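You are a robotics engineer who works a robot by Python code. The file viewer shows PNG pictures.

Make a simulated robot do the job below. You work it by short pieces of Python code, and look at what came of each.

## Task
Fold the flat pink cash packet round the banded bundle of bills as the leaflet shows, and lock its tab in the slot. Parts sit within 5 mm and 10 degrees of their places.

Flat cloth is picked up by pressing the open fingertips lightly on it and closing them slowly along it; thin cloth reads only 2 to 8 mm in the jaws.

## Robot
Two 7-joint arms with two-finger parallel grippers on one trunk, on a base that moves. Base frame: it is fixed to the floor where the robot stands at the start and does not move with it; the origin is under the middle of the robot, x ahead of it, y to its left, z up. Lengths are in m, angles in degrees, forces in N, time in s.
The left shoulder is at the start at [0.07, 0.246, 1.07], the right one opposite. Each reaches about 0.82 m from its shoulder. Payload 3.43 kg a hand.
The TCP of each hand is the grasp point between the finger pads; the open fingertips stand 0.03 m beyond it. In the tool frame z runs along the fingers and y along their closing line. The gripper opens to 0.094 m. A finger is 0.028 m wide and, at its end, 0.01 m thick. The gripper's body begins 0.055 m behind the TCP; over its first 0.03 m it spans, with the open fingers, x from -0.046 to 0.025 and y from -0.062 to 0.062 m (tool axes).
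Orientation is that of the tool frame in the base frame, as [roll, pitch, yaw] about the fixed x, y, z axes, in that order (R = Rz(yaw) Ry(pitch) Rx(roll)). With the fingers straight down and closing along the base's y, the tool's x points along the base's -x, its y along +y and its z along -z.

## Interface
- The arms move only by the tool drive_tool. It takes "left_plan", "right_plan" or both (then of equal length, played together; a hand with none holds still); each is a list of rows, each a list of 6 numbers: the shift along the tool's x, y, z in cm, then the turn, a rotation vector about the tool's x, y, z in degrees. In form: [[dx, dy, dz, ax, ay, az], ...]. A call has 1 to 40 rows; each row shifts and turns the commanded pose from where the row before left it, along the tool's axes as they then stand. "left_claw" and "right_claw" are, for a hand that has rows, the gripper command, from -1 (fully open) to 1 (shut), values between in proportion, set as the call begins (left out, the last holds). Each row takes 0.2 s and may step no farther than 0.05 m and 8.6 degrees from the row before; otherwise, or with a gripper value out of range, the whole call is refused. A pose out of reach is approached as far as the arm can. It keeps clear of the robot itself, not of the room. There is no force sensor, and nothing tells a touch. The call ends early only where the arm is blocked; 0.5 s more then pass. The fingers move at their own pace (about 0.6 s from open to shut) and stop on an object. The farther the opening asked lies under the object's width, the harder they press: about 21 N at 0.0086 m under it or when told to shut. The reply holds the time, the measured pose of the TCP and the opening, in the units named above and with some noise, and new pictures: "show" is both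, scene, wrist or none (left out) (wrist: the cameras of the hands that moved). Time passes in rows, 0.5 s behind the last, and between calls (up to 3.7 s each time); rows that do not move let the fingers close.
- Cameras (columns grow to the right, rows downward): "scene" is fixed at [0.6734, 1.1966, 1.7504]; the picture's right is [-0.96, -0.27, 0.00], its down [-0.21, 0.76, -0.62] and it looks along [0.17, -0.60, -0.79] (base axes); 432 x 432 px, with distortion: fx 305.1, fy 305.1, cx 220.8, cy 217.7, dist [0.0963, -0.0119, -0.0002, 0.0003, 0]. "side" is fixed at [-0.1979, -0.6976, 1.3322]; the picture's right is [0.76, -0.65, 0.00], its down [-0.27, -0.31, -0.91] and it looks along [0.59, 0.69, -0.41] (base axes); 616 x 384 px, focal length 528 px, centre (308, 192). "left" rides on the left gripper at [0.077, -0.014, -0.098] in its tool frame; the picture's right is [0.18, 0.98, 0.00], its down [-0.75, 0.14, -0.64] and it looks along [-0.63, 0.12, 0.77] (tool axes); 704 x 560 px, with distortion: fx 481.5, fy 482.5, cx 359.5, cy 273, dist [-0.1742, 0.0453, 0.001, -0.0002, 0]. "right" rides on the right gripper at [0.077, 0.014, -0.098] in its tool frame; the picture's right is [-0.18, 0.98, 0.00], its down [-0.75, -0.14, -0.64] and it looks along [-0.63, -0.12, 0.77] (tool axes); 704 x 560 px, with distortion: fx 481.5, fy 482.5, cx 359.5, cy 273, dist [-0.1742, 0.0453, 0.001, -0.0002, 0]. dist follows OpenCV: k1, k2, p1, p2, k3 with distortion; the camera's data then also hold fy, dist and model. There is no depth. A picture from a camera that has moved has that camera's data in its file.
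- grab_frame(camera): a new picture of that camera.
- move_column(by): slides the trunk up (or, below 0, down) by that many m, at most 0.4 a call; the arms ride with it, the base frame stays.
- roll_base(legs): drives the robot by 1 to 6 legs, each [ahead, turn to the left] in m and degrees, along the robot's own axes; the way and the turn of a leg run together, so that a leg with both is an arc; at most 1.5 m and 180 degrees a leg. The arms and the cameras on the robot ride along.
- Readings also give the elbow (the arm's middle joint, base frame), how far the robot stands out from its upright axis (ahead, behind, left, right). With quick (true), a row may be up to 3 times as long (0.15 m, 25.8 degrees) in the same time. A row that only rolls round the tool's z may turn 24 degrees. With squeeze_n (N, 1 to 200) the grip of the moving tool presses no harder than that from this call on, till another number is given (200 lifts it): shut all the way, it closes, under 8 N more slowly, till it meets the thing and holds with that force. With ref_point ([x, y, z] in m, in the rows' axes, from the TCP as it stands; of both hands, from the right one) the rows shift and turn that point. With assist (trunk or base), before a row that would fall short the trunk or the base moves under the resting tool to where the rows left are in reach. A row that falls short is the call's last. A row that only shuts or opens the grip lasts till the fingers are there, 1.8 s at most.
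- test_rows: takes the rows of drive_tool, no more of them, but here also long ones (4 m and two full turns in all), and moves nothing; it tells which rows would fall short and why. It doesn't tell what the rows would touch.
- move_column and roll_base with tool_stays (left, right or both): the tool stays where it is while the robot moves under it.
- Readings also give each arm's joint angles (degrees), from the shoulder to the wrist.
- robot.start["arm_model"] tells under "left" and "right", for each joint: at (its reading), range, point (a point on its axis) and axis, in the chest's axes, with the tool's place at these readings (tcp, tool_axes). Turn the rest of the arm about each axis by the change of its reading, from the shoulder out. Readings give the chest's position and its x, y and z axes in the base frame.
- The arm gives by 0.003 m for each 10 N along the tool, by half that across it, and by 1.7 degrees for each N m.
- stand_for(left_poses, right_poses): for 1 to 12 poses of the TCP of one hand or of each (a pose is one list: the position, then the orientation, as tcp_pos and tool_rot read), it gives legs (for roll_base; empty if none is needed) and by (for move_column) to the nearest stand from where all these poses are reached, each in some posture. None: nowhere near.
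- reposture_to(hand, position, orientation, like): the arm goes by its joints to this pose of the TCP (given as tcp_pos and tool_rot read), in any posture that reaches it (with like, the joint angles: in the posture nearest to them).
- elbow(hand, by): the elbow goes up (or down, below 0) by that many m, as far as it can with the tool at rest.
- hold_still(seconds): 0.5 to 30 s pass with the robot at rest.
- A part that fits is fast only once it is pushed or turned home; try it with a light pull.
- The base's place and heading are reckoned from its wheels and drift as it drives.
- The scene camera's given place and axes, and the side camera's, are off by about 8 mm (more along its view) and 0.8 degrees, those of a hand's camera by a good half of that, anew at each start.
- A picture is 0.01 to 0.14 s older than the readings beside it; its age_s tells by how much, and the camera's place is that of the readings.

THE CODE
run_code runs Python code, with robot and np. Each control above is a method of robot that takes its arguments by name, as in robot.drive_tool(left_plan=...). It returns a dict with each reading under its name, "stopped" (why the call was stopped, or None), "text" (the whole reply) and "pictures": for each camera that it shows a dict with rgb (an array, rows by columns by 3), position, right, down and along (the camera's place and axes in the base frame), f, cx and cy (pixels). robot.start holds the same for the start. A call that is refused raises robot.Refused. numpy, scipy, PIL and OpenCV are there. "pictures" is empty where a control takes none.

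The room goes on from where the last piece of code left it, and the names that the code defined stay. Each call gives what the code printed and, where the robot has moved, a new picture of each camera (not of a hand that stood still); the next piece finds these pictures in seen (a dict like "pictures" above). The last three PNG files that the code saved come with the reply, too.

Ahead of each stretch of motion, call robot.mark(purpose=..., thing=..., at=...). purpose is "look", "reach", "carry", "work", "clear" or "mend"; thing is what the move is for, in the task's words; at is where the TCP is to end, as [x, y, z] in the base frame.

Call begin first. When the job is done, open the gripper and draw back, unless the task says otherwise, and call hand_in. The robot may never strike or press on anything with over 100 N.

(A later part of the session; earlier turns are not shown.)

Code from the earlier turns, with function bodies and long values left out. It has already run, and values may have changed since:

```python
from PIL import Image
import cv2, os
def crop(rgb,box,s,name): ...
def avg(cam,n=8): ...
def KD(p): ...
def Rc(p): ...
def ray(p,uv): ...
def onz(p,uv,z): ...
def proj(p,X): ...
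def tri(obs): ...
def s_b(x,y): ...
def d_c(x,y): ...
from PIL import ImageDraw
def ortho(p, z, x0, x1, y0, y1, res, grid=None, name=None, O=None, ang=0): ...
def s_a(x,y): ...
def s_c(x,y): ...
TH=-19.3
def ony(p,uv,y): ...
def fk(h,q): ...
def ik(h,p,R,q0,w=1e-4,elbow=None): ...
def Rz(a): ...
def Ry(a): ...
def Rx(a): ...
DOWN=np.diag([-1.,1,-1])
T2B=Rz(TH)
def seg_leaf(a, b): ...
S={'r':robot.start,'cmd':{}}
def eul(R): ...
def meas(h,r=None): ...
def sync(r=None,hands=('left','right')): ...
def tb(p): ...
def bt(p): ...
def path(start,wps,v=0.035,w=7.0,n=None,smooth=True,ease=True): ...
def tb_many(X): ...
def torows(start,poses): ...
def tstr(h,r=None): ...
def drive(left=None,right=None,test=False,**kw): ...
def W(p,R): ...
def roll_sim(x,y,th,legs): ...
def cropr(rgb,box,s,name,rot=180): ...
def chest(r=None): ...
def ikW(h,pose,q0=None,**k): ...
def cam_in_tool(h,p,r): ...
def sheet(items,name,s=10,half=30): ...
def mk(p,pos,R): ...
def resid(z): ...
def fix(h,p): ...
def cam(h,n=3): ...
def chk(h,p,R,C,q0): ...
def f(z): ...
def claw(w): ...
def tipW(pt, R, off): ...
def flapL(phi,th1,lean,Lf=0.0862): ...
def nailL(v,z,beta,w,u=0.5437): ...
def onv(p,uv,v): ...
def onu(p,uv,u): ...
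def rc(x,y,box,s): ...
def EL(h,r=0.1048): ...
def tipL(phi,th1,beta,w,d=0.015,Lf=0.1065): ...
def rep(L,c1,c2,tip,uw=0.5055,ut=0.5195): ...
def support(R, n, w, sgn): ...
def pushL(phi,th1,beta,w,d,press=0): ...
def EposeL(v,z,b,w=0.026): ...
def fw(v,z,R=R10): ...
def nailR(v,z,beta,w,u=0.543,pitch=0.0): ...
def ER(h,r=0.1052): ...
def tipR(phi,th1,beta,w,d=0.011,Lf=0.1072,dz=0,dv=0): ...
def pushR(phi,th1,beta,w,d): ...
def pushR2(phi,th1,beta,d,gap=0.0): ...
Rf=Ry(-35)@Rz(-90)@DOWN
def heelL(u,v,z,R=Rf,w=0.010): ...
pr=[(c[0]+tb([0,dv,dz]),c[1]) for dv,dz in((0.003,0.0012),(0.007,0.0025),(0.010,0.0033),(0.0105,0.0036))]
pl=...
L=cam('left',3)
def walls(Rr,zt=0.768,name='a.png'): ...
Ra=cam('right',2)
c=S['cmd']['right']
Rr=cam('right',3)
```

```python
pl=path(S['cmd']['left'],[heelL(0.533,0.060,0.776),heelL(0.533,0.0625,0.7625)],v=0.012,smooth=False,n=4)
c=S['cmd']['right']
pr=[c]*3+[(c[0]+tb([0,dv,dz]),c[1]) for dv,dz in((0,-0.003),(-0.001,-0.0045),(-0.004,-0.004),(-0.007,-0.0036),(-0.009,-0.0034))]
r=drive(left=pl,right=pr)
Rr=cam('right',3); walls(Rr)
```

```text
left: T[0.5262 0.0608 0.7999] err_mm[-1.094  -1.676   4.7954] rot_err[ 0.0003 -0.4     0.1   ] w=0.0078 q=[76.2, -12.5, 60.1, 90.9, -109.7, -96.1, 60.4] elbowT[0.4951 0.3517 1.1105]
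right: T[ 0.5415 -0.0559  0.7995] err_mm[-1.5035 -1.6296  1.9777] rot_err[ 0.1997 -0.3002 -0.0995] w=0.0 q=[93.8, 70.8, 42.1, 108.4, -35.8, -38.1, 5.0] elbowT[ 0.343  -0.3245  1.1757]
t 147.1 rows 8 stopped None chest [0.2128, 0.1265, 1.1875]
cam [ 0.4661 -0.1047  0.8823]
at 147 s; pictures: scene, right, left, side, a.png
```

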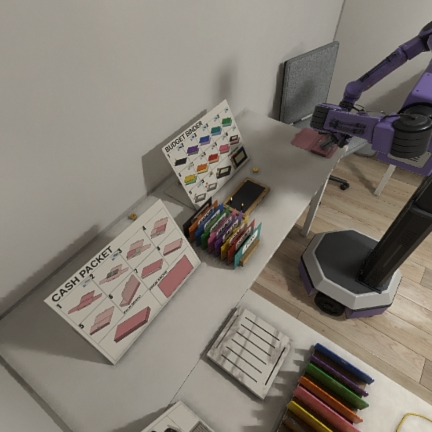

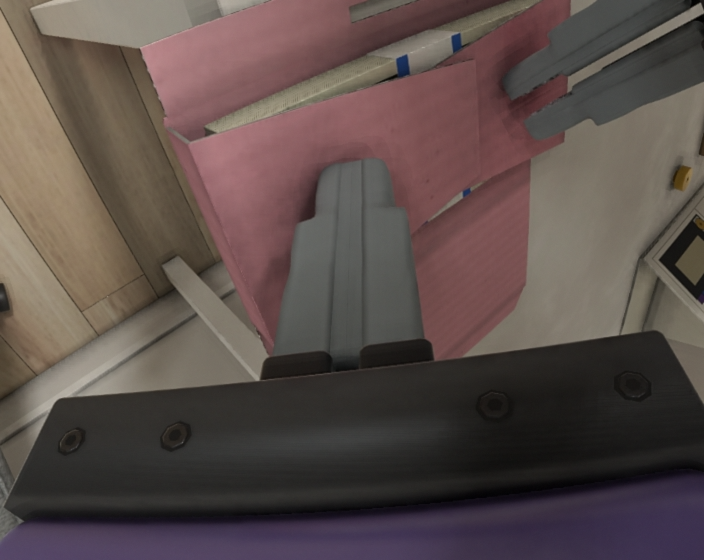

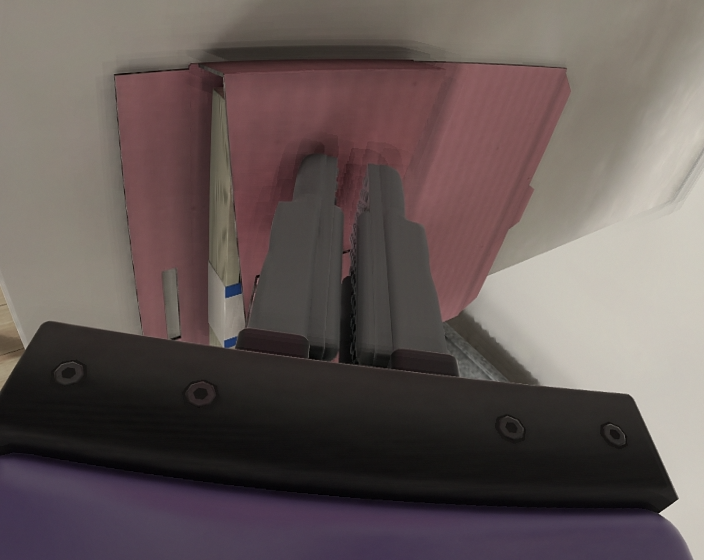

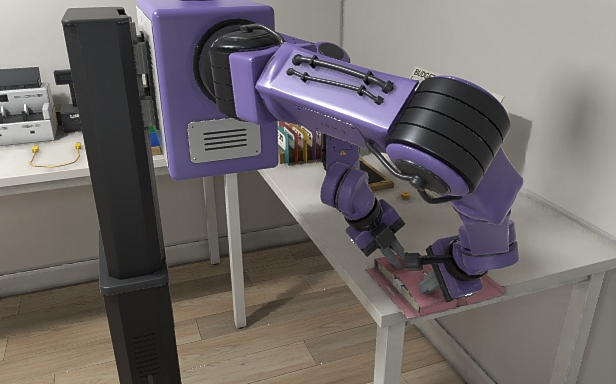

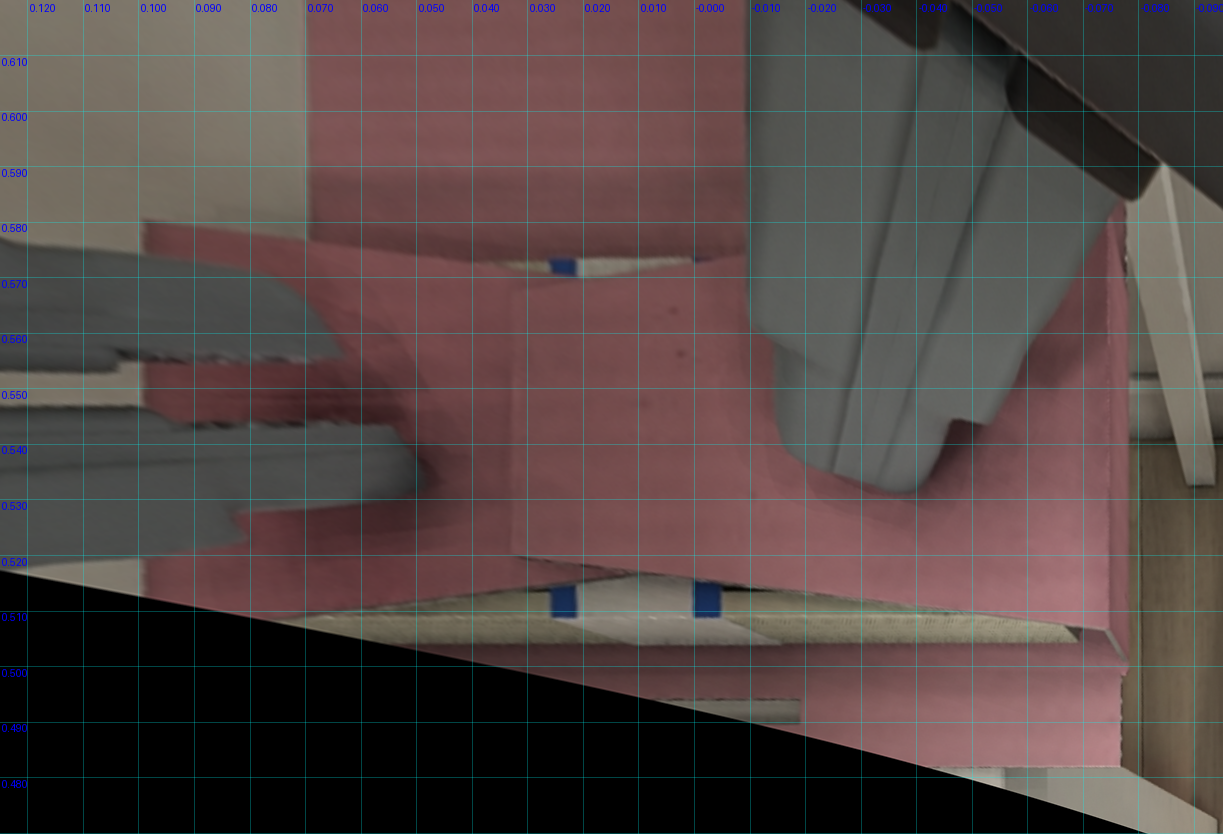

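```python
L=cam('left',3); Rr=cam('right',3); sd=avg('side',4); sc=avg('scene',4)
Image.fromarray(L['rgb']).save('a.png'); Image.fromarray(Rr['rgb']).save('b.png')
print(proj(sd,[tb([0.54,0.01,0.76])]),proj(sc,[tb([0.54,0.01,0.76])]))
Image.fromarray(sd['rgb']).resize((1232,768),Image.LANCZOS).save('c.png')
print(tstr('left')); print(tstr('right')); print(S['r']['text'])
```

```text
[[408.1345 278.5648]] [[323.526  141.2596]]
left: T[0.5262 0.0608 0.7999] err_mm[-1.094  -1.676   4.7954] rot_err[ 0.0003 -0.4     0.1   ] w=0.0078 q=[76.2, -12.5, 60.1, 90.9, -109.7, -96.1, 60.4] elbowT[0.4951 0.3517 1.1105]
right: T[ 0.5415 -0.0559  0.7995] err_mm[-1.5035 -1.6296  1.9777] rot_err[ 0.1997 -0.3002 -0.0995] w=0.0 q=[93.8, 70.8, 42.1, 108.4, -35.8, -38.1, 5.0] elbowT[ 0.343  -0.3245  1.1757]
time: 147.1
left_tcp_pos: [0.5167, -0.1165, 0.7999]
left_tool_rot: [144.6, 0.0, 70.8]
left_width: 0.0078
left_joint angles: [76.2, -12.5, 60.1, 90.9, -109.7, -96.1, 60.4]
left_elbow: [0.5835, 0.1683, 1.1105]
right_tcp_pos: [0.4926, -0.2317, 0.7995]
right_tool_rot: [139.8, 0.3, 160.6]
right_width: 0.0
right_joint angles: [93.8, 70.8, 42.1, 108.4, -35.8, -38.1, 5.0]
right_elbow: [0.2165, -0.4196, 1.1757]
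left joints allow a turn about the tool's z of: [230.0, -150.0]
right joints allow a turn about the tool's z of: [240.0, -190.0]
trunk travel left (down, up): [-0.769, 0.071]
robot x, y, heading: [0.211, 0.1245, -19.1]
stands out: [0.432, 0.272, 0.311, 0.587]
chest position: [0.2128, 0.1265, 1.1875]
chest axes: [[0.9435, -0.3315, 0.0013], [0.3315, 0.9435, -0.0003], [-0.0011, 0.0007, 1.0]]
at 147 s; pictures: a.png, b.png, c.png
```

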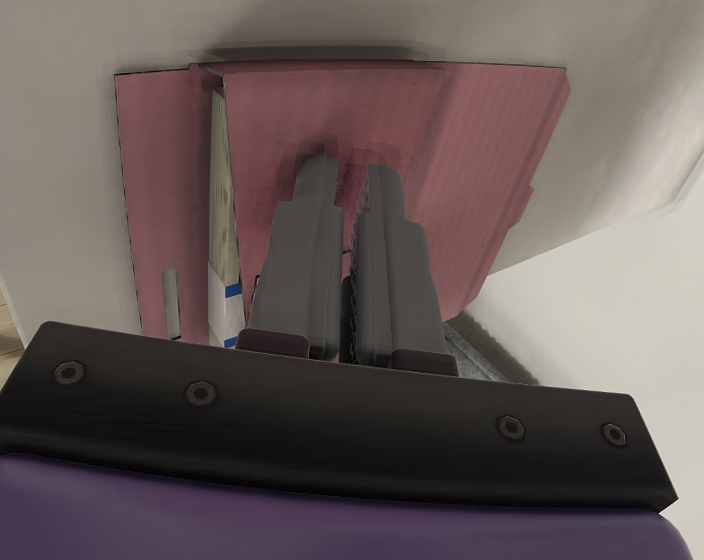

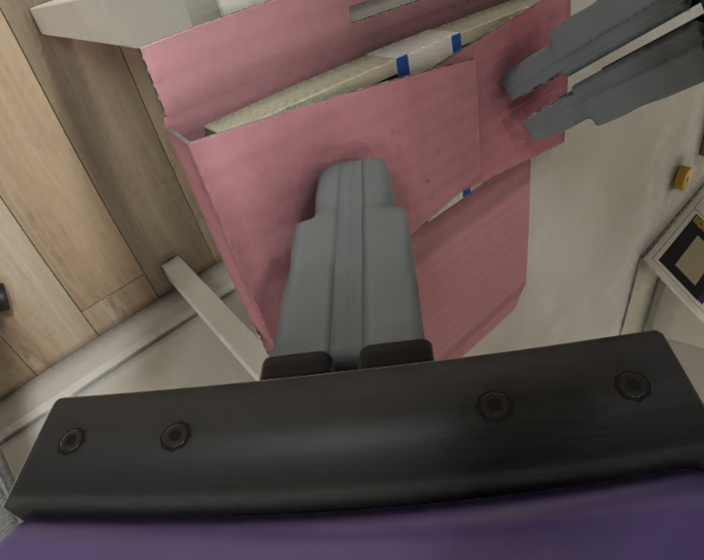

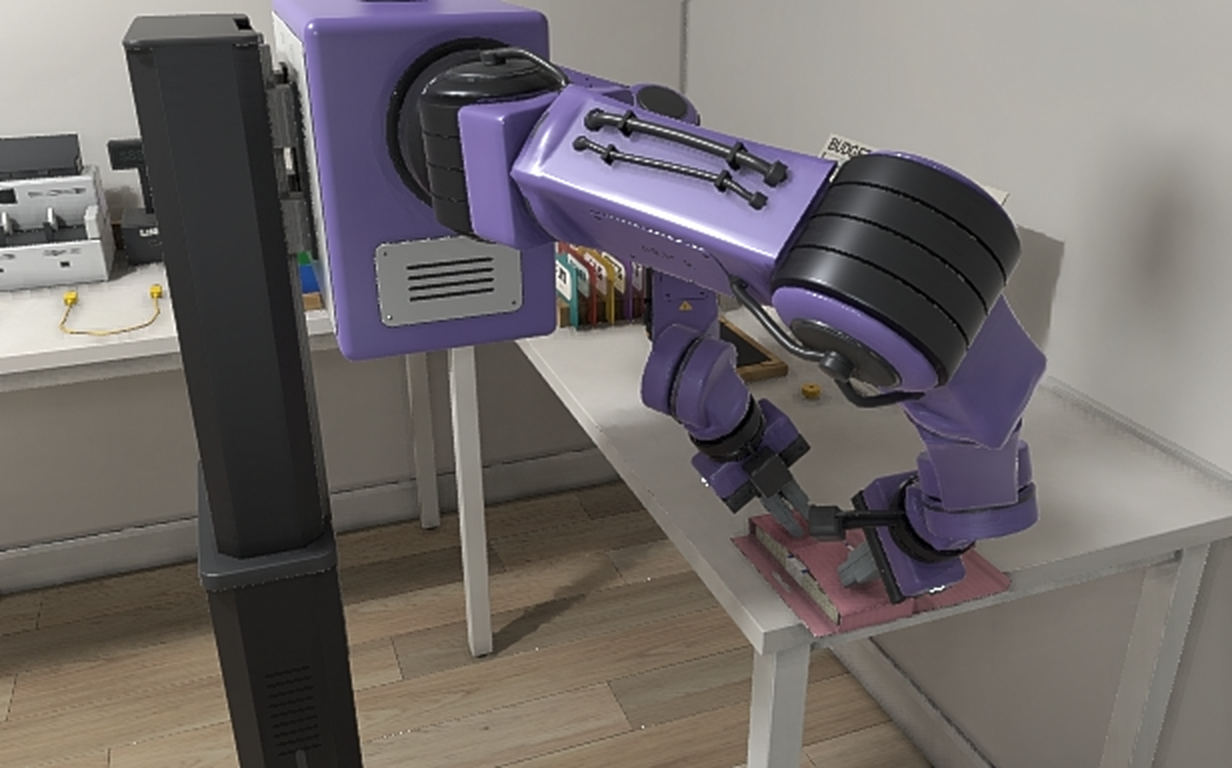

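```python
ortho(Rr,0.768,0.47,0.72,-0.095,0.125,0.00025,0.01,'a.png',ang=TH)
ortho(Rr,0.751,0.47,0.72,-0.095,0.125,0.00025,0.01,'b.png',ang=TH)
ortho(L,0.751,0.47,0.72,-0.095,0.125,0.00025,0.01,'c.png',ang=TH)
print(bt(Rr['position']),bt(L['position']))
print(Rf, DOWN)
```

```text
[ 0.4661 -0.1047  0.8823] [0.4626 0.1398 0.8731]
[[-0.      0.8192  0.5736]
 [ 1.      0.      0.    ]
 [-0.      0.5736 -0.8192]] [[-1.  0.  0.]
 [ 0.  1.  0.]
 [ 0.  0. -1.]]
at 147 s; pictures: a.png, b.png, c.png
```

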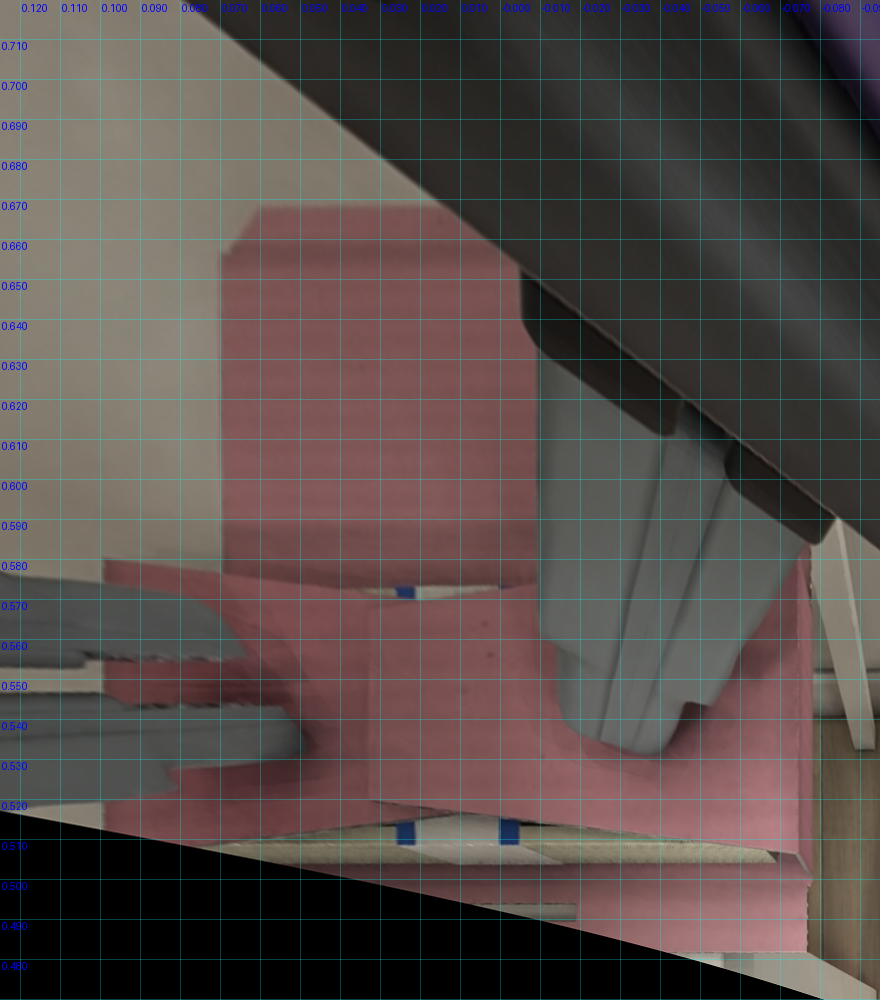

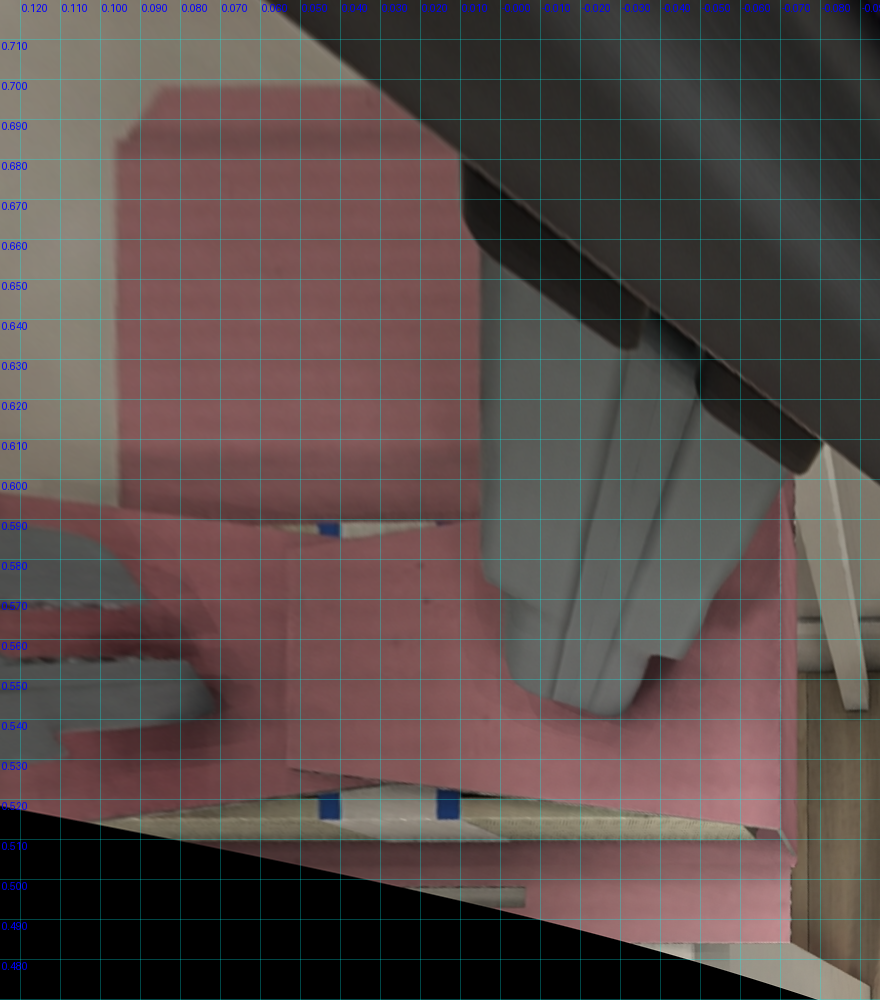

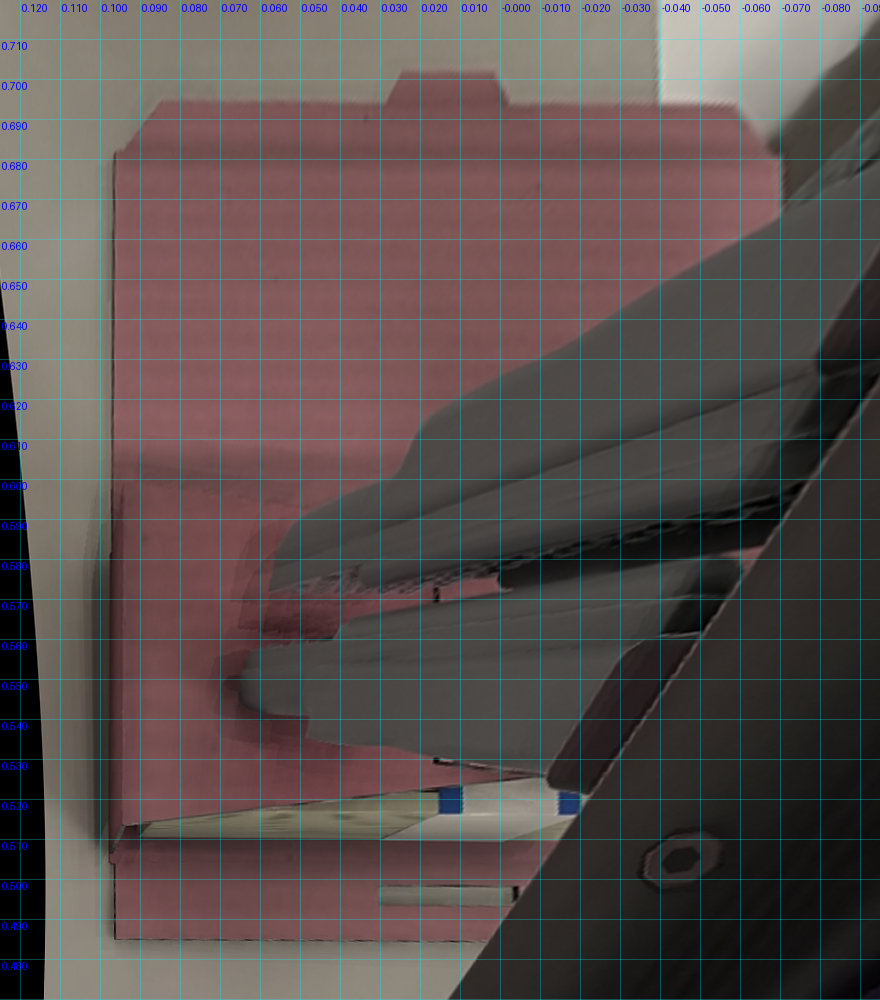

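```python
Image.fromarray(sc['rgb']).resize((1296,1296),Image.LANCZOS).save('a.png')
print(list(globals().keys())[-150:])
def RS(rho,beta=90): return Ry(-rho)@Rx(beta)@DOWN
m=robot.start['arm_model']['right']
print(m)
q0=np.array(S['r']['right_joint angles'])
for b in [40,55,70,80,90]:
    q,ep,er,pts=ikW('right',W([0.485,-0.085,0.765],RS(0,b)),q0); q0=q
    print(b,np.round(q,0),round(ep,4),round(er,2)); 
print(np.round(pts,3))
```

```text
['Rot', 'Slerp', 'least_squares', 'AM', 'fk', 'ik', 'Rz', 'Ry', 'Rx', 'DOWN', 'T2B', 'ql', 'seg_leaf', 'cu', 'cv', 'hd', 'cz', 'yaw', 'tilt', 'Rt', 'pt', 'C', 'Rb', 'q', 'ep', 'er', 'pts', 'W', 'CubicSpline', 'S', 'eul', 'meas', 'sync', 'tb', 'bt', 'path', 'tb_many', 'torows', 'tstr', 'drive', 'roll_sim', 'f', 'legs', 'c', 'r', 'Rv', 'rt1', 'lf1', 'sd1', 'cropr', 'lf2', 'Rg', 'pl', 'lf3', 'lf4', 'lf5', 'sd2', 'sc2', 'chest', 'ikW', 'pose', 'lf6', 'lf7', 'lf8', 'CAM0', 'cam_in_tool', 'h', 'sheet', 'p', 'P_', 'R_', 'NOM', 'sy', 'Mir', 'Fl', 'Rl', 'obs', 'mk', 'resid', 's', 'CAL', 'fix', 'cam', 'qL', 'qR', 'chk', 'x', 'rt2', 'lf9', 'sd3', 'g', 'g2', 'Rp', 'Rh', 'pr', 'L', 'Rr', 'claw', 'OFF', 'tipW', 'RL', 'C1L', 'flapL', 'nailL', 'ph', 'L0', 'EL', 'steps', 'Rr2', 'onv', 'onu', 'rc', 'B', 'tipL', 'w', 'rep', 'L2', 'WL', 'support', 'pushL', 'seq', 'sd', 'EposeL', 'R10', 'fw', 'nailR', 'Rr0', 'ER', 'tp', 'ed', 'dv', 'vend', 'C1R', 'tipR', 'T2', 'pushR', 'c0R', 'VC', 'poses', 'n', 'c1', 'c2', 'u', 'sc', 'pushR2', 'Rf', 'heelL', 'walls', 'Ra', 'inspect']
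{'at': [169.6, 27.58, 35.78, 132.88, -14.1, -70.06, 72.9], 'range': [[-66.0, 170.0], [-23.0, 147.0], [-147.0, 147.0], [2.0, 144.0], [-164.0, 164.0], [-164.0, 164.0], [-172.0, 172.0]], 'point': [[0.0699, -0.1772, 0.0001], [0.0699, -0.2464, 0.0001], [0.0838, -0.2866, 0.0758], [0.1413, -0.3651, 0.256], [0.2166, -0.2903, 0.2233], [0.333, -0.1323, 0.1083], [0.333, -0.1323, 0.0533]], 'axis': [[0.0, -1.0, -0.0001], [0.9836, 0.0, -0.1804], [0.1599, -0.463, 0.8718], [-0.5073, 0.7191, 0.475], [0.5117, 0.6948, -0.5054], [0.8283, -0.2536, -0.4997], [0.0006, 0.0002, -1.0]], 'slides': [False, False, False, False, False, False, False], 'tcp': [0.3331, -0.1323, -0.0817], 'tool_axes': [[-1.0, -0.0012, -0.0006], [-0.0012, 1.0, 0.0002], [0.0006, 0.0002, -1.0]]}
40 [ 89.  78.  39. 110. -38. -36.  -4.] 0.0 0.0
55 [ 75.  76.  50. 101.  -5. -48. -29.] 0.0 0.0
70 [ 63.  71.  56.  89.  18. -68. -39.] 0.0 0.0
80 [ 56.  66.  59.  81.  31. -82. -40.] 0.0 0.0
90 [ 49.  60.  63.  72.  43. -98. -37.] 0.0 0.0
[[ 0.229  0.012  1.188]
 [ 0.229 -0.057  1.188]
 [ 0.261 -0.132  1.16 ]
 [ 0.345 -0.296  1.07 ]
 [ 0.395 -0.309  0.971]
 [ 0.485 -0.275  0.765]
 [ 0.485 -0.22   0.765]]
at 147 s; pictures: a.png
```

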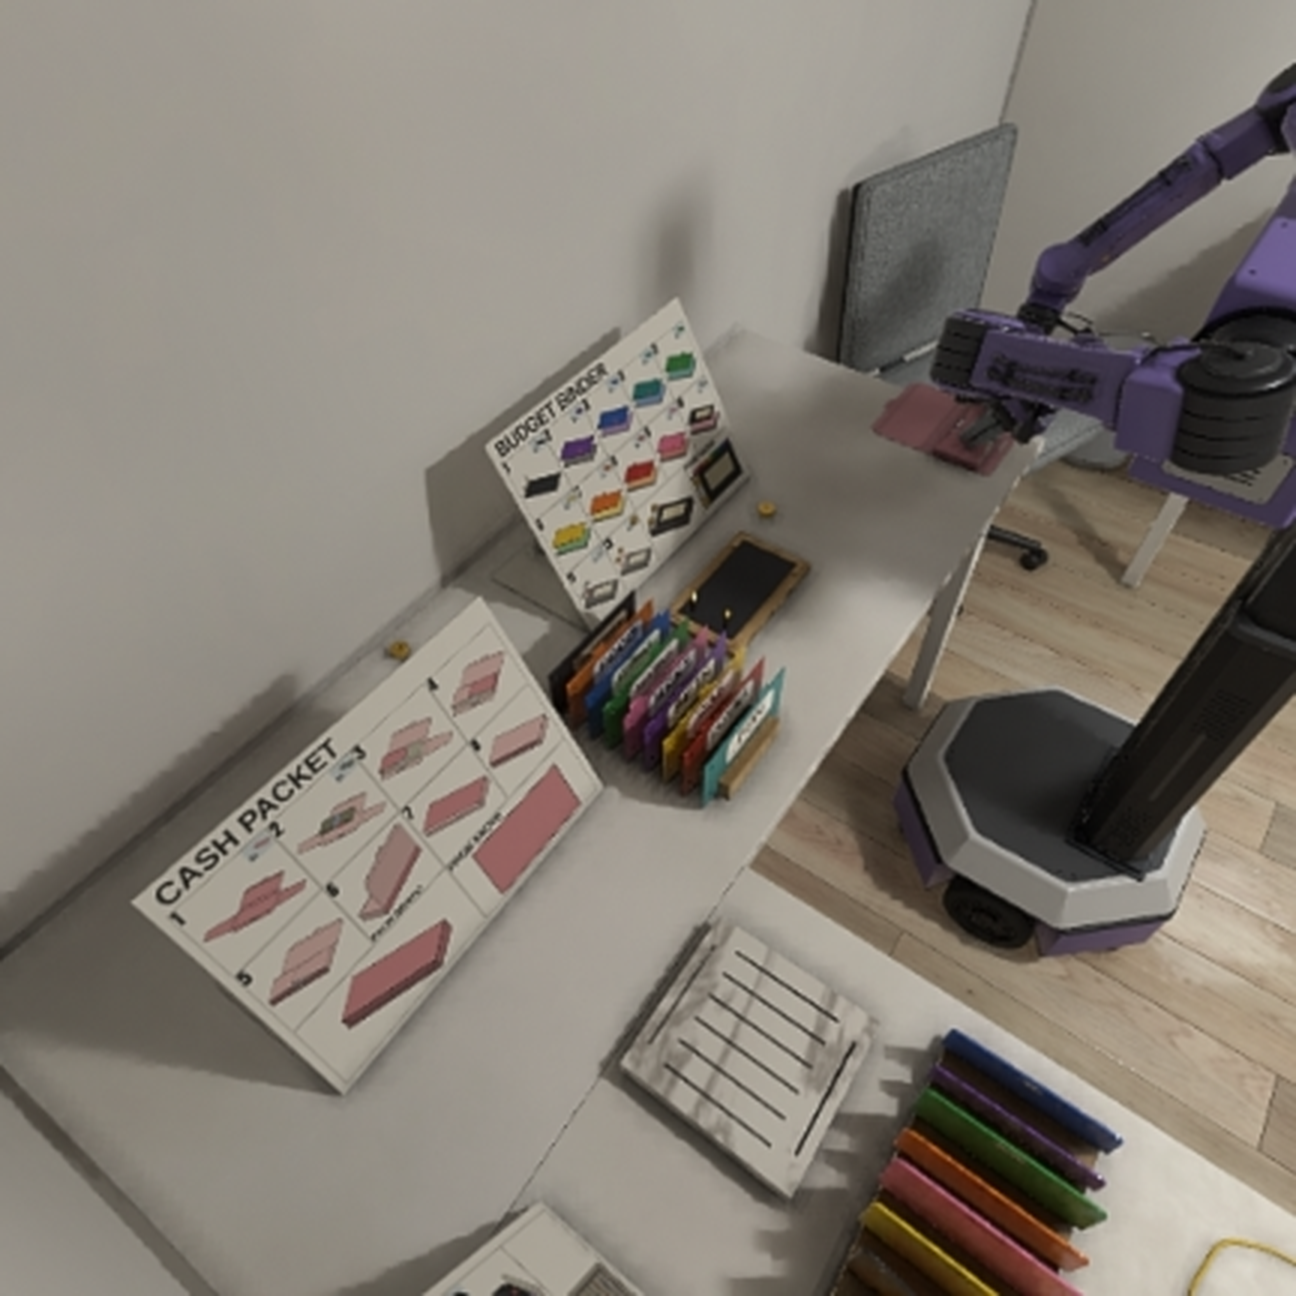

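```python
for nm,px,zs in [('back TL',(853,185),[0.85,0.95,1.05]),('back BL',(842,365),[0.5,0.55,0.6]),('back TR',(1015,125),[0.85,0.95,1.05]),('seat front',(1035,468),[0.42,0.47]),('seat',(1100,428),[0.42,0.47]),('wheel',(1033,560),[0.03])]:
    print(nm,[np.round(bt(onz(sc,[(px[0]/3,px[1]/3)],z)[0]),3) for z in zs])
q0=np.array([49,60,63,72,43,-98,-37.])
for nm,p,rho in [('fw0',[0.485,-0.088,0.765],0),('fw90',[0.485,-0.088,0.765],-90),('lid0',[0.665,-0.088,0.751],-180),('lid45',[0.64,-0.088,0.81],-135),('lid90',[0.585,-0.088,0.83],-90),('lid150',[0.53,-0.088,0.80],-30),('tab',[0.47,-0.02,0.775],0),('tab90',[0.47,-0.02,0.775],90)]:
    q,ep,er,pts=ikW('right',W(p,RS(rho)),q0); q0=q
    print(nm,np.round(q,0),round(ep,4),round(er,2),np.round(pts[3],3),np.round(pts[5],3))
```

```text
back TL [array([ 1.014, -0.434,  0.85 ]), array([ 0.928, -0.236,  0.95 ]), array([ 0.842, -0.038,  1.05 ])]
back BL [array([ 0.943, -0.378,  0.5  ]), array([ 0.915, -0.309,  0.55 ]), array([ 0.887, -0.24 ,  0.6  ])]
back TR [array([ 0.846, -0.844,  0.85 ]), array([ 0.779, -0.6  ,  0.95 ]), array([ 0.712, -0.357,  1.05 ])]
seat front [array([ 0.469, -0.385,  0.42 ]), array([ 0.46, -0.32,  0.47])]
seat [array([ 0.403, -0.59 ,  0.42 ]), array([ 0.397, -0.517,  0.47 ])]
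wheel [array([ 0.408, -0.553,  0.03 ])]
fw0 [ 49.  61.  63.  71.  43. -99. -36.] 0.0 0.0 [ 0.345 -0.296  1.07 ] [ 0.485 -0.278  0.765]
fw90 [  57.   58.   51.   71.   51. -100.   50.] 0.0 0.0 [ 0.363 -0.29   1.078] [ 0.485 -0.278  0.765]
lid0 [  52.   26.   40.   17.   90. -125.  172.] 0.0156 4.61 [ 0.427 -0.167  1.006] [ 0.644 -0.272  0.771]
lid45 [  68.   37.   34.   44.   82. -119.  118.] 0.0 0.0 [ 0.444 -0.217  1.076] [ 0.64  -0.278  0.81 ]
lid90 [  80.   48.   29.   68.   71. -108.   60.] 0.0 0.0 [ 0.426 -0.261  1.125] [ 0.585 -0.278  0.83 ]
lid150 [  74.   53.   32.   73.   63. -104.   -8.] 0.0 0.0 [ 0.402 -0.277  1.111] [ 0.53  -0.278  0.8  ]
tab [ 69.  52.  34.  85.  58. -89. -54.] 0.0 0.0 [ 0.397 -0.276  1.096] [ 0.47  -0.21   0.775]
tab90 [  61.   57.   47.   85.   47.  -85. -140.] 0.0 0.0 [ 0.371 -0.289  1.086] [ 0.47  -0.21   0.775]
at 147 s; pictures: none, as the robot has not moved
```

```python
C0,Rb0=chest()
def ikC(h,pose,q0,dz=0,du=0,dv=0,dyaw=0):
    C=C0+tb([du,dv,dz]); Rb=Rz(dyaw)@Rb0
    q,ep,er,pts=ik(h,Rb.T@(pose[0]-C),Rb.T@pose[1],q0)
    return q,ep,er,bt(pts@Rb.T+C)
RP=[('fw0',[0.485,-0.088,0.765],0),('fw90',[0.485,-0.088,0.765],-90),('lid0',[0.66,-0.088,0.751],-180),('lid45',[0.64,-0.088,0.81],-135),('lid90',[0.585,-0.088,0.83],-90),('lid150',[0.53,-0.088,0.80],-30),('tab',[0.47,-0.02,0.775],0),('tab90',[0.47,-0.02,0.775],90)]
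def RfL(a): return Ry(-a)@Rz(-90)@DOWN
LP=[('ov',heelL(0.532,0.022,0.766)),('ov55',heelL(0.532,0.022,0.766,RfL(55))),('back',heelL(0.47,0.04,0.83)),('top',heelL(0.53,0.06,0.83)),('lid',heelL(0.53,0.06,0.77))]
for dz,du,dv,dy in [(0,0,0,0),(-0.06,0,0,0),(-0.12,0,0,0),(-0.08,0,0,-10),(-0.14,0,0,-10)]:
    print('---',dz,du,dv,dy)
    q0=np.array([49,60,63,72,43,-98,-37.])
    for nm,p,rho in RP:
        q,ep,er,pts=ikC('right',W(p,RS(rho)),q0,dz,du,dv,dy); q0=q
        print(' R',nm,np.round(q,0),round(ep,4),round(er,1))
    q0=np.array(S['r']['left_joint angles'])
    for nm,P in LP:
        q,ep,er,pts=ikC('left',P,q0,dz,du,dv,dy); q0=q
        print(' L',nm,np.round(q,0),round(ep,4),round(er,1))
```

```text
--- 0 0 0 0
 R fw0 [ 49.  61.  63.  71.  43. -99. -36.] 0.0 0.0
 R fw90 [  57.   58.   51.   71.   51. -100.   50.] 0.0 0.0
 R lid0 [  52.   26.   40.   17.   90. -125.  172.] 0.0139 4.1
 R lid45 [  68.   37.   34.   44.   82. -119.  118.] 0.0 0.0
 R lid90 [  80.   48.   29.   68.   71. -108.   60.] 0.0 0.0
 R lid150 [  73.   53.   33.   73.   63. -104.   -8.] 0.0 0.0
 R tab [ 69.  52.  34.  85.  57. -89. -54.] 0.0 0.0
 R tab90 [  61.   58.   47.   85.   47.  -85. -140.] 0.0 0.0
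 L ov [  74.  -19.   61.   82. -108.  -95.   57.] 0.0 0.0
 L ov55 [  65.  -23.   55.   79. -121. -113.   73.] 0.0 0.0
 L back [  72.  -14.   70.  100. -100. -119.   70.] 0.0 0.0
 L top [  74.   -7.   72.   99. -105. -110.   59.] 0.0 0.0
 L lid [  69.   -9.   66.   92. -114. -102.   57.] 0.0 0.0
--- -0.06 0 0 0
 R fw0 [ 56.  72.  64.  86.  36. -92. -33.] 0.0 0.0
 R fw90 [ 66.  70.  51.  86.  41. -93.  54.] 0.0 0.0
 R lid0 [  60.   37.   55.   34.   68. -120.  172.] 0.0 0.0
 R lid45 [  71.   53.   57.   62.   52. -104.  120.] 0.0 0.0
 R lid90 [ 72.  67.  61.  81.  40. -95.  71.] 0.0 0.0
 R lid150 [ 62.  72.  66.  86.  35. -92.   5.] 0.0 0.0
 R tab [ 54.  72.  67.  98.  29. -77. -40.] 0.0 0.0
 R tab90 [  44.   73.   79.   98.   25.  -77. -127.] 0.0 0.0
 L ov [  80.  -16.   68.   89. -101. -102.   58.] 0.0 0.0
 L ov55 [  77.  -23.   59.   89. -110. -118.   77.] 0.0 0.0
 L back [  83.  -14.   75.  105.  -88. -121.   73.] 0.0 0.0
 L top [  82.   -6.   77.  104.  -95. -115.   62.] 0.0 0.0
 L lid [  77.   -8.   70.   99. -104. -108.   60.] 0.0 0.0
--- -0.12 0 0 0
 R fw0 [ 60.  82.  68.  98.  29. -89. -26.] 0.0 0.0
 R fw90 [ 66.  82.  62.  98.  30. -89.  63.] 0.0 0.0
 R lid0 [  69.   50.   62.   56.   51. -106.  169.] 0.0 0.0
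 R lid45 [ 73.  63.  68.  74.  39. -97. 126.] 0.0 0.0
 R lid90 [ 72.  76.  72.  91.  31. -91.  80.] 0.0 0.0
 R lid150 [ 64.  81.  73.  97.  29. -89.  12.] 0.0 0.0
 R tab [ 57.  82.  72. 110.  23. -73. -32.] 0.0 0.0
 R tab90 [  51.   82.   78.  110.   22.  -73. -122.] 0.0 0.0
 L ov [  87.  -15.   74.   94.  -93. -108.   59.] 0.0 0.0
 L ov55 [  89.  -23.   64.   96.  -99. -120.   79.] 0.0 0.0
 L back [  94.  -14.   81.  107.  -77. -122.   74.] 0.0 0.0
 L top [  91.   -6.   82.  107.  -84. -118.   63.] 0.0 0.0
 L lid [  85.   -7.   75.  104.  -94. -112.   62.] 0.0 0.0
--- -0.08 0 0 -10
 R fw0 [ 64.  62.  63.  84.  32. -91. -25.] 0.0 0.0
 R fw90 [ 75.  58.  47.  84.  41. -92.  60.] 0.0 0.0
 R lid0 [  70.   21.   29.   32.   90. -121.  172.] 0.0071 2.7
 R lid45 [  85.   27.   24.   54.   85. -117.  122.] 0.0 0.0
 R lid90 [  97.   34.   18.   75.   78. -109.   65.] 0.0 0.0
 R lid150 [  95.   40.   18.   82.   70. -103.   -4.] 0.0 0.0
 R tab [ 92.  41.  19.  96.  64. -87. -51.] 0.0 0.0
 R tab90 [  86.   50.   32.   96.   50.  -81. -135.] 0.0 0.0
 L ov [  86.   -7.   67.   99.  -94. -106.   68.] 0.0 0.0
 L ov55 [  88.  -18.   57.   98.  -96. -121.   89.] 0.0 0.0
 L back [  93.   -8.   74.  112.  -79. -120.   83.] 0.0 0.0
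 L top [  91.    2.   74.  112.  -86. -115.   72.] 0.0 0.0
 L lid [  85.    1.   68.  108.  -96. -110.   71.] 0.0 0.0
--- -0.14 0 0 -10
 R fw0 [ 69.  70.  67.  96.  26. -88. -18.] 0.0 0.0
 R fw90 [ 80.  68.  52.  96.  32. -88.  68.] 0.0 0.0
 R lid0 [  82.   24.   25.   46.   89. -120.  172.] 0.0005 0.2
 R lid45 [  98.   30.   20.   66.   84. -113.  121.] 0.0 0.0
 R lid90 [ 109.   37.   14.   84.   77. -106.   67.] 0.0 0.0
 R lid150 [108.  45.  15.  93.  66. -99.  -1.] 0.0 0.0
 R tab [105.  47.  16. 107.  59. -82. -47.] 0.0 0.0
 R tab90 [  97.   59.   31.  107.   42.  -76. -129.] 0.0 0.0
 L ov [  94.   -6.   72.  104.  -85. -109.   69.] 0.0 0.0
 L ov55 [  99.  -17.   62.  104.  -87. -121.   89.] 0.0 0.0
 L back [ 103.   -7.   80.  114.  -69. -119.   81.] 0.0 0.0
 L top [ 100.    3.   79.  115.  -76. -117.   71.] 0.0 0.0
 L lid [  93.    2.   73.  112.  -86. -113.   72.] 0.0 0.0
at 147 s; pictures: none, as the robot has not moved
```

```python
tg=heelL(0.533,0.024,0.7600)
robot.mark(purpose='work',thing='hold both side flaps of the cash packet down',at=[float(x) for x in tg[0]])
pl=[heelL(0.533,0.0625,0.772),heelL(0.533,0.052,0.778),heelL(0.533,0.034,0.778),heelL(0.533,0.0245,0.774),heelL(0.533,0.024,0.766),tg]
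r=drive(left=pl)
L=cam('left',2); Rr=cam('right',2)
ortho(Rr,0.768,0.47,0.62,-0.095,0.125,0.00025,0.01,'a.png',ang=TH)
ortho(L,0.768,0.47,0.62,-0.095,0.125,0.00025,0.01,'b.png',ang=TH)
```

```text
left: T[0.5268 0.0225 0.8   ] err_mm[-0.4832 -1.5296  7.3954] rot_err[ 0.101  -0.5998  0.1995] w=0.0063 q=[70.1, -17.3, 63.8, 81.6, -111.1, -98.2, 55.9] elbowT[0.4784 0.3234 1.0821]
t 148.7 rows 6 stopped None chest [0.2115, 0.1284, 1.1885]
at 149 s; pictures: scene, left, side, a.png, b.png
```

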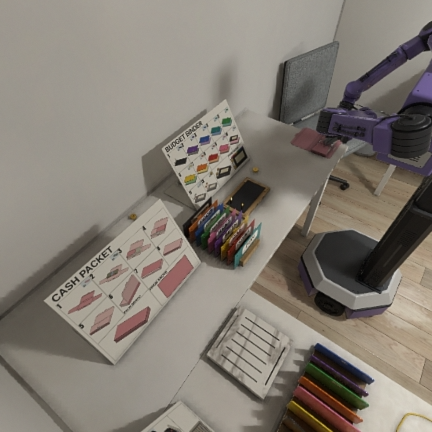

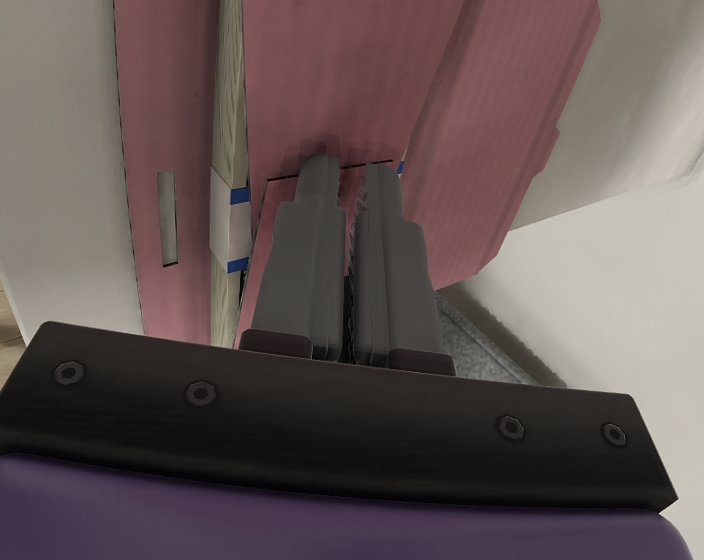

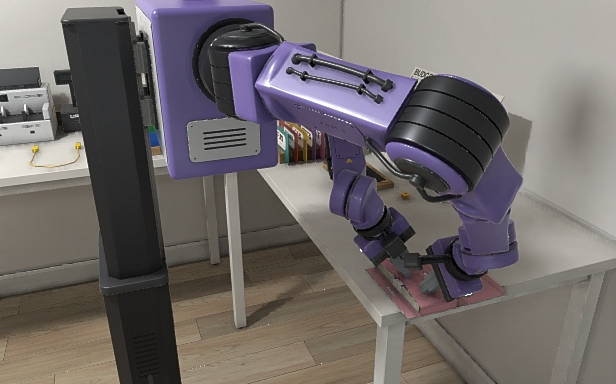

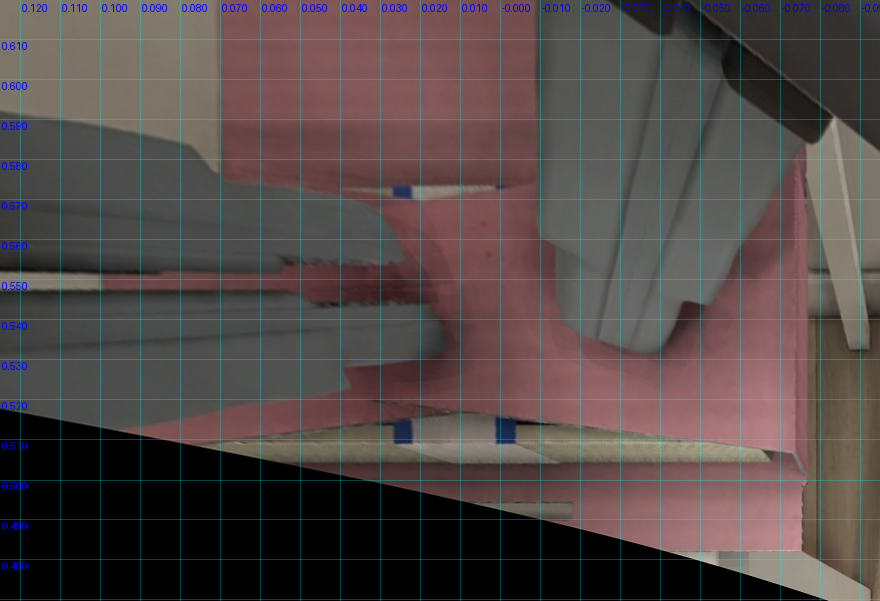

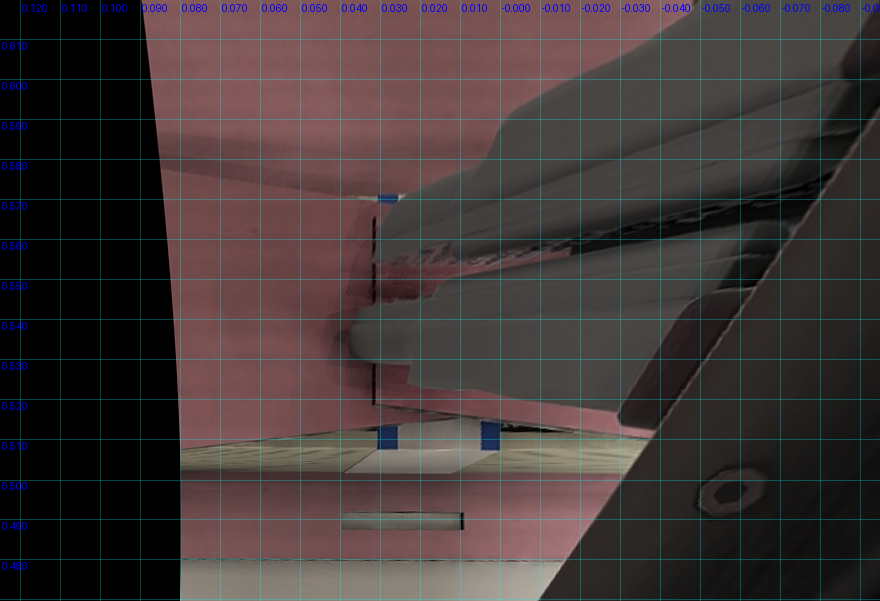

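```python
def padR(u,v,z,rho,w,edge=0.0,beta=90,side=-1):
    # point on the pad (side -1: tool -y finger) at its tip, edge = tool x offset
    return tipW([u,v,z],RS(rho,beta),[edge,side*w/2,0.03])
WO=0.044
tg=padR(0.4895,-0.092,0.742,0,WO,edge=-0.0135)
robot.mark(purpose='reach',thing='front wall of the cash packet',at=[float(x) for x in tg[0]])
p1=W([0.541,-0.062,0.820],RS(0,42))
pl2=path(p1,[W([0.515,-0.112,0.820],RS(0,63)),tg],v=0.03,w=7.5)
drive(right=path(S['cmd']['right'],[p1],n=2)+pl2,test=True)
r=drive(right=[W([0.543,-0.056,0.808],RS(0,40)),p1])
r=drive(right=pl2,right_claw=claw(WO))
Rr=cam('right',3); Image.fromarray(Rr['rgb']).save('a.png')
```

```text
every row is in reach
right: T[ 0.541  -0.064   0.8208] err_mm[-0.0448 -2.0034  0.8   ] rot_err[-0.3003 -0.1995 -0.2005] w=0.0 q=[97.0, 74.8, 41.7, 109.9, -34.5, -42.5, 5.7] elbowT[ 0.326  -0.331   1.1785]
t 150.1 rows 2 stopped None chest [0.2119, 0.1282, 1.1881]
right: T[ 0.4739 -0.1227  0.7639] err_mm[-2.124  -0.6712 -0.1   ] rot_err[ 0.3003 -0.1995  0.2005] w=0.0436 q=[53.3, 59.3, 53.0, 66.0, 52.3, -108.1, -35.6] elbowT[ 0.3542 -0.2909  1.0722]
t 152.2 rows 8 stopped None chest [0.2117, 0.1281, 1.1881]
at 152 s; pictures: scene, right, side, a.png
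```

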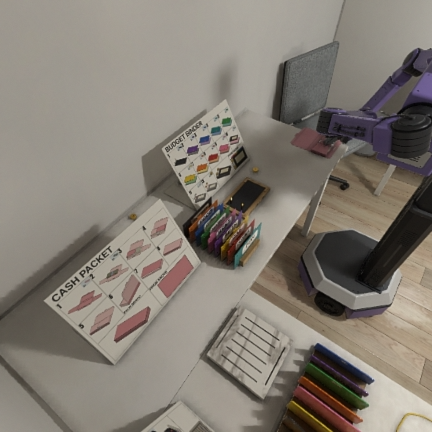

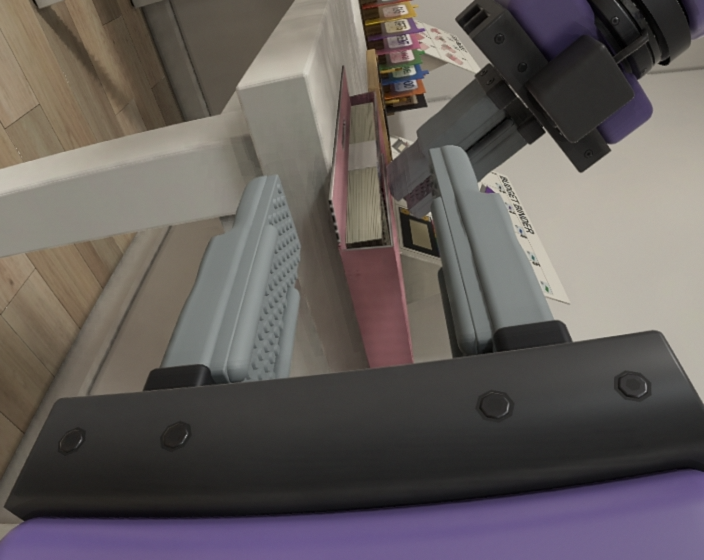

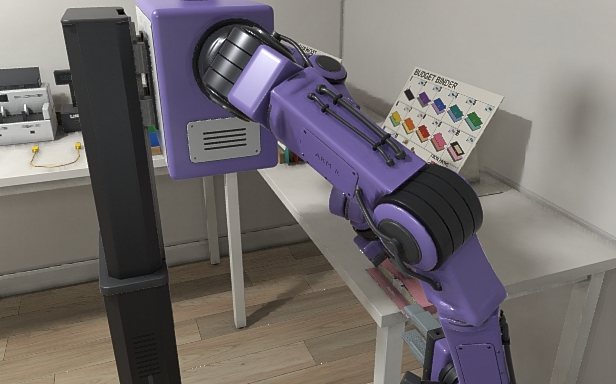

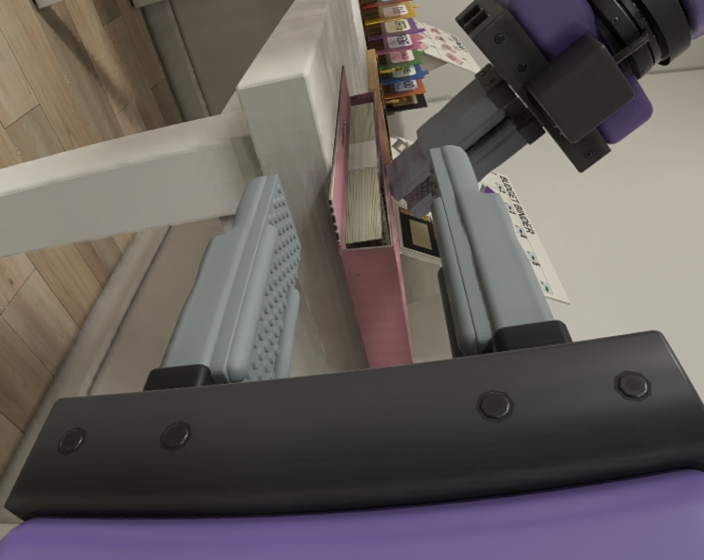

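```python
def plane(p,O,ex,ey,x0,x1,y0,y1,res,grid=0.01,name=None):
    # picture of the table-frame plane O+x*ex+y*ey ; right=+x, up=+y
    xs=np.arange(x0,x1,res if x1>x0 else -res); ys=np.arange(y1,y0,-res)
    Y,X=np.meshgrid(ys,xs,indexing='ij')
    P=(np.array(O,float)+X[...,None]*np.array(ex,float)+Y[...,None]*np.array(ey,float)).reshape(-1,3)@T2B.T
    K,D=KD(p); Xc=(P-p['position'])@Rc(p)
    n=Xc[:,:2]/Xc[:,2:]; r2=(n**2).sum(1); f=1+D[0]*r2+D[1]*r2**2+D[4]*r2**3
    xd=n[:,0]*f+2*D[2]*n[:,0]*n[:,1]+D[3]*(r2+2*n[:,0]**2); yd=n[:,1]*f+D[2]*(r2+2*n[:,1]**2)+2*D[3]*n[:,0]*n[:,1]
    mx=K[0,0]*xd+K[0,2]; my=K[1,1]*yd+K[1,2]; mx[(Xc[:,2]<=0)|(r2>2)]=-10
    I=Image.fromarray(cv2.remap(p['rgb'],mx.reshape(X.shape).astype(np.float32),my.reshape(X.shape).astype(np.float32),cv2.INTER_CUBIC))
    if grid:
        d=ImageDraw.Draw(I,'RGBA')
        for x in np.arange(np.ceil(min(x0,x1)/grid)*grid,max(x0,x1),grid):
            c=abs(x-x0)/res; d.line([(c,0),(c,I.height)],fill=(0,255,255,60)); d.text((c+2,2),f'{x:.3f}',fill=(0,0,255,255))
        for y in np.arange(np.ceil(y0/grid)*grid,y1,grid):
            rr=(y1-y)/res; d.line([(0,rr),(I.width,rr)],fill=(0,255,255,60)); d.text((2,rr),f'{y:.3f}',fill=(0,0,255,255))
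    if name: I.save(name)
    return I
def viewV(p,v,u0,u1,z0,z1,res=0.0001,name='a.png',grid=0.01): return plane(p,[0,v,0],[1,0,0],[0,0,1],u0,u1,z0,z1,res,grid,name)
def viewU(p,u,v0,v1,z0,z1,res=0.0002,name='a.png',grid=0.01): return plane(p,[u,0,0],[0,1,0],[0,0,1],v0,v1,z0,z1,res,grid,name)
viewV(Rr,-0.0735,0.46,0.62,0.73,0.79,0.00014,'a.png')
viewU(Rr,0.5035,0.11,-0.09,0.73,0.79,0.00016,'b.png')
Pt,Rt_=Rr['tool']; Pt=bt(Pt); Rt_=T2B.T@Rt_; print(Pt, bt(Rr['position']))
plane(Rr,Pt+Rt_@[0,-0.0218,0],Rt_[:,0],Rt_[:,2],-0.03,0.03,-0.04,0.04,0.0001,0.005,'c.png')
```

```text
[ 0.4734 -0.121   0.764 ] [ 0.3981 -0.2174  0.7781]
at 152 s; pictures: a.png, b.png, c.png
```

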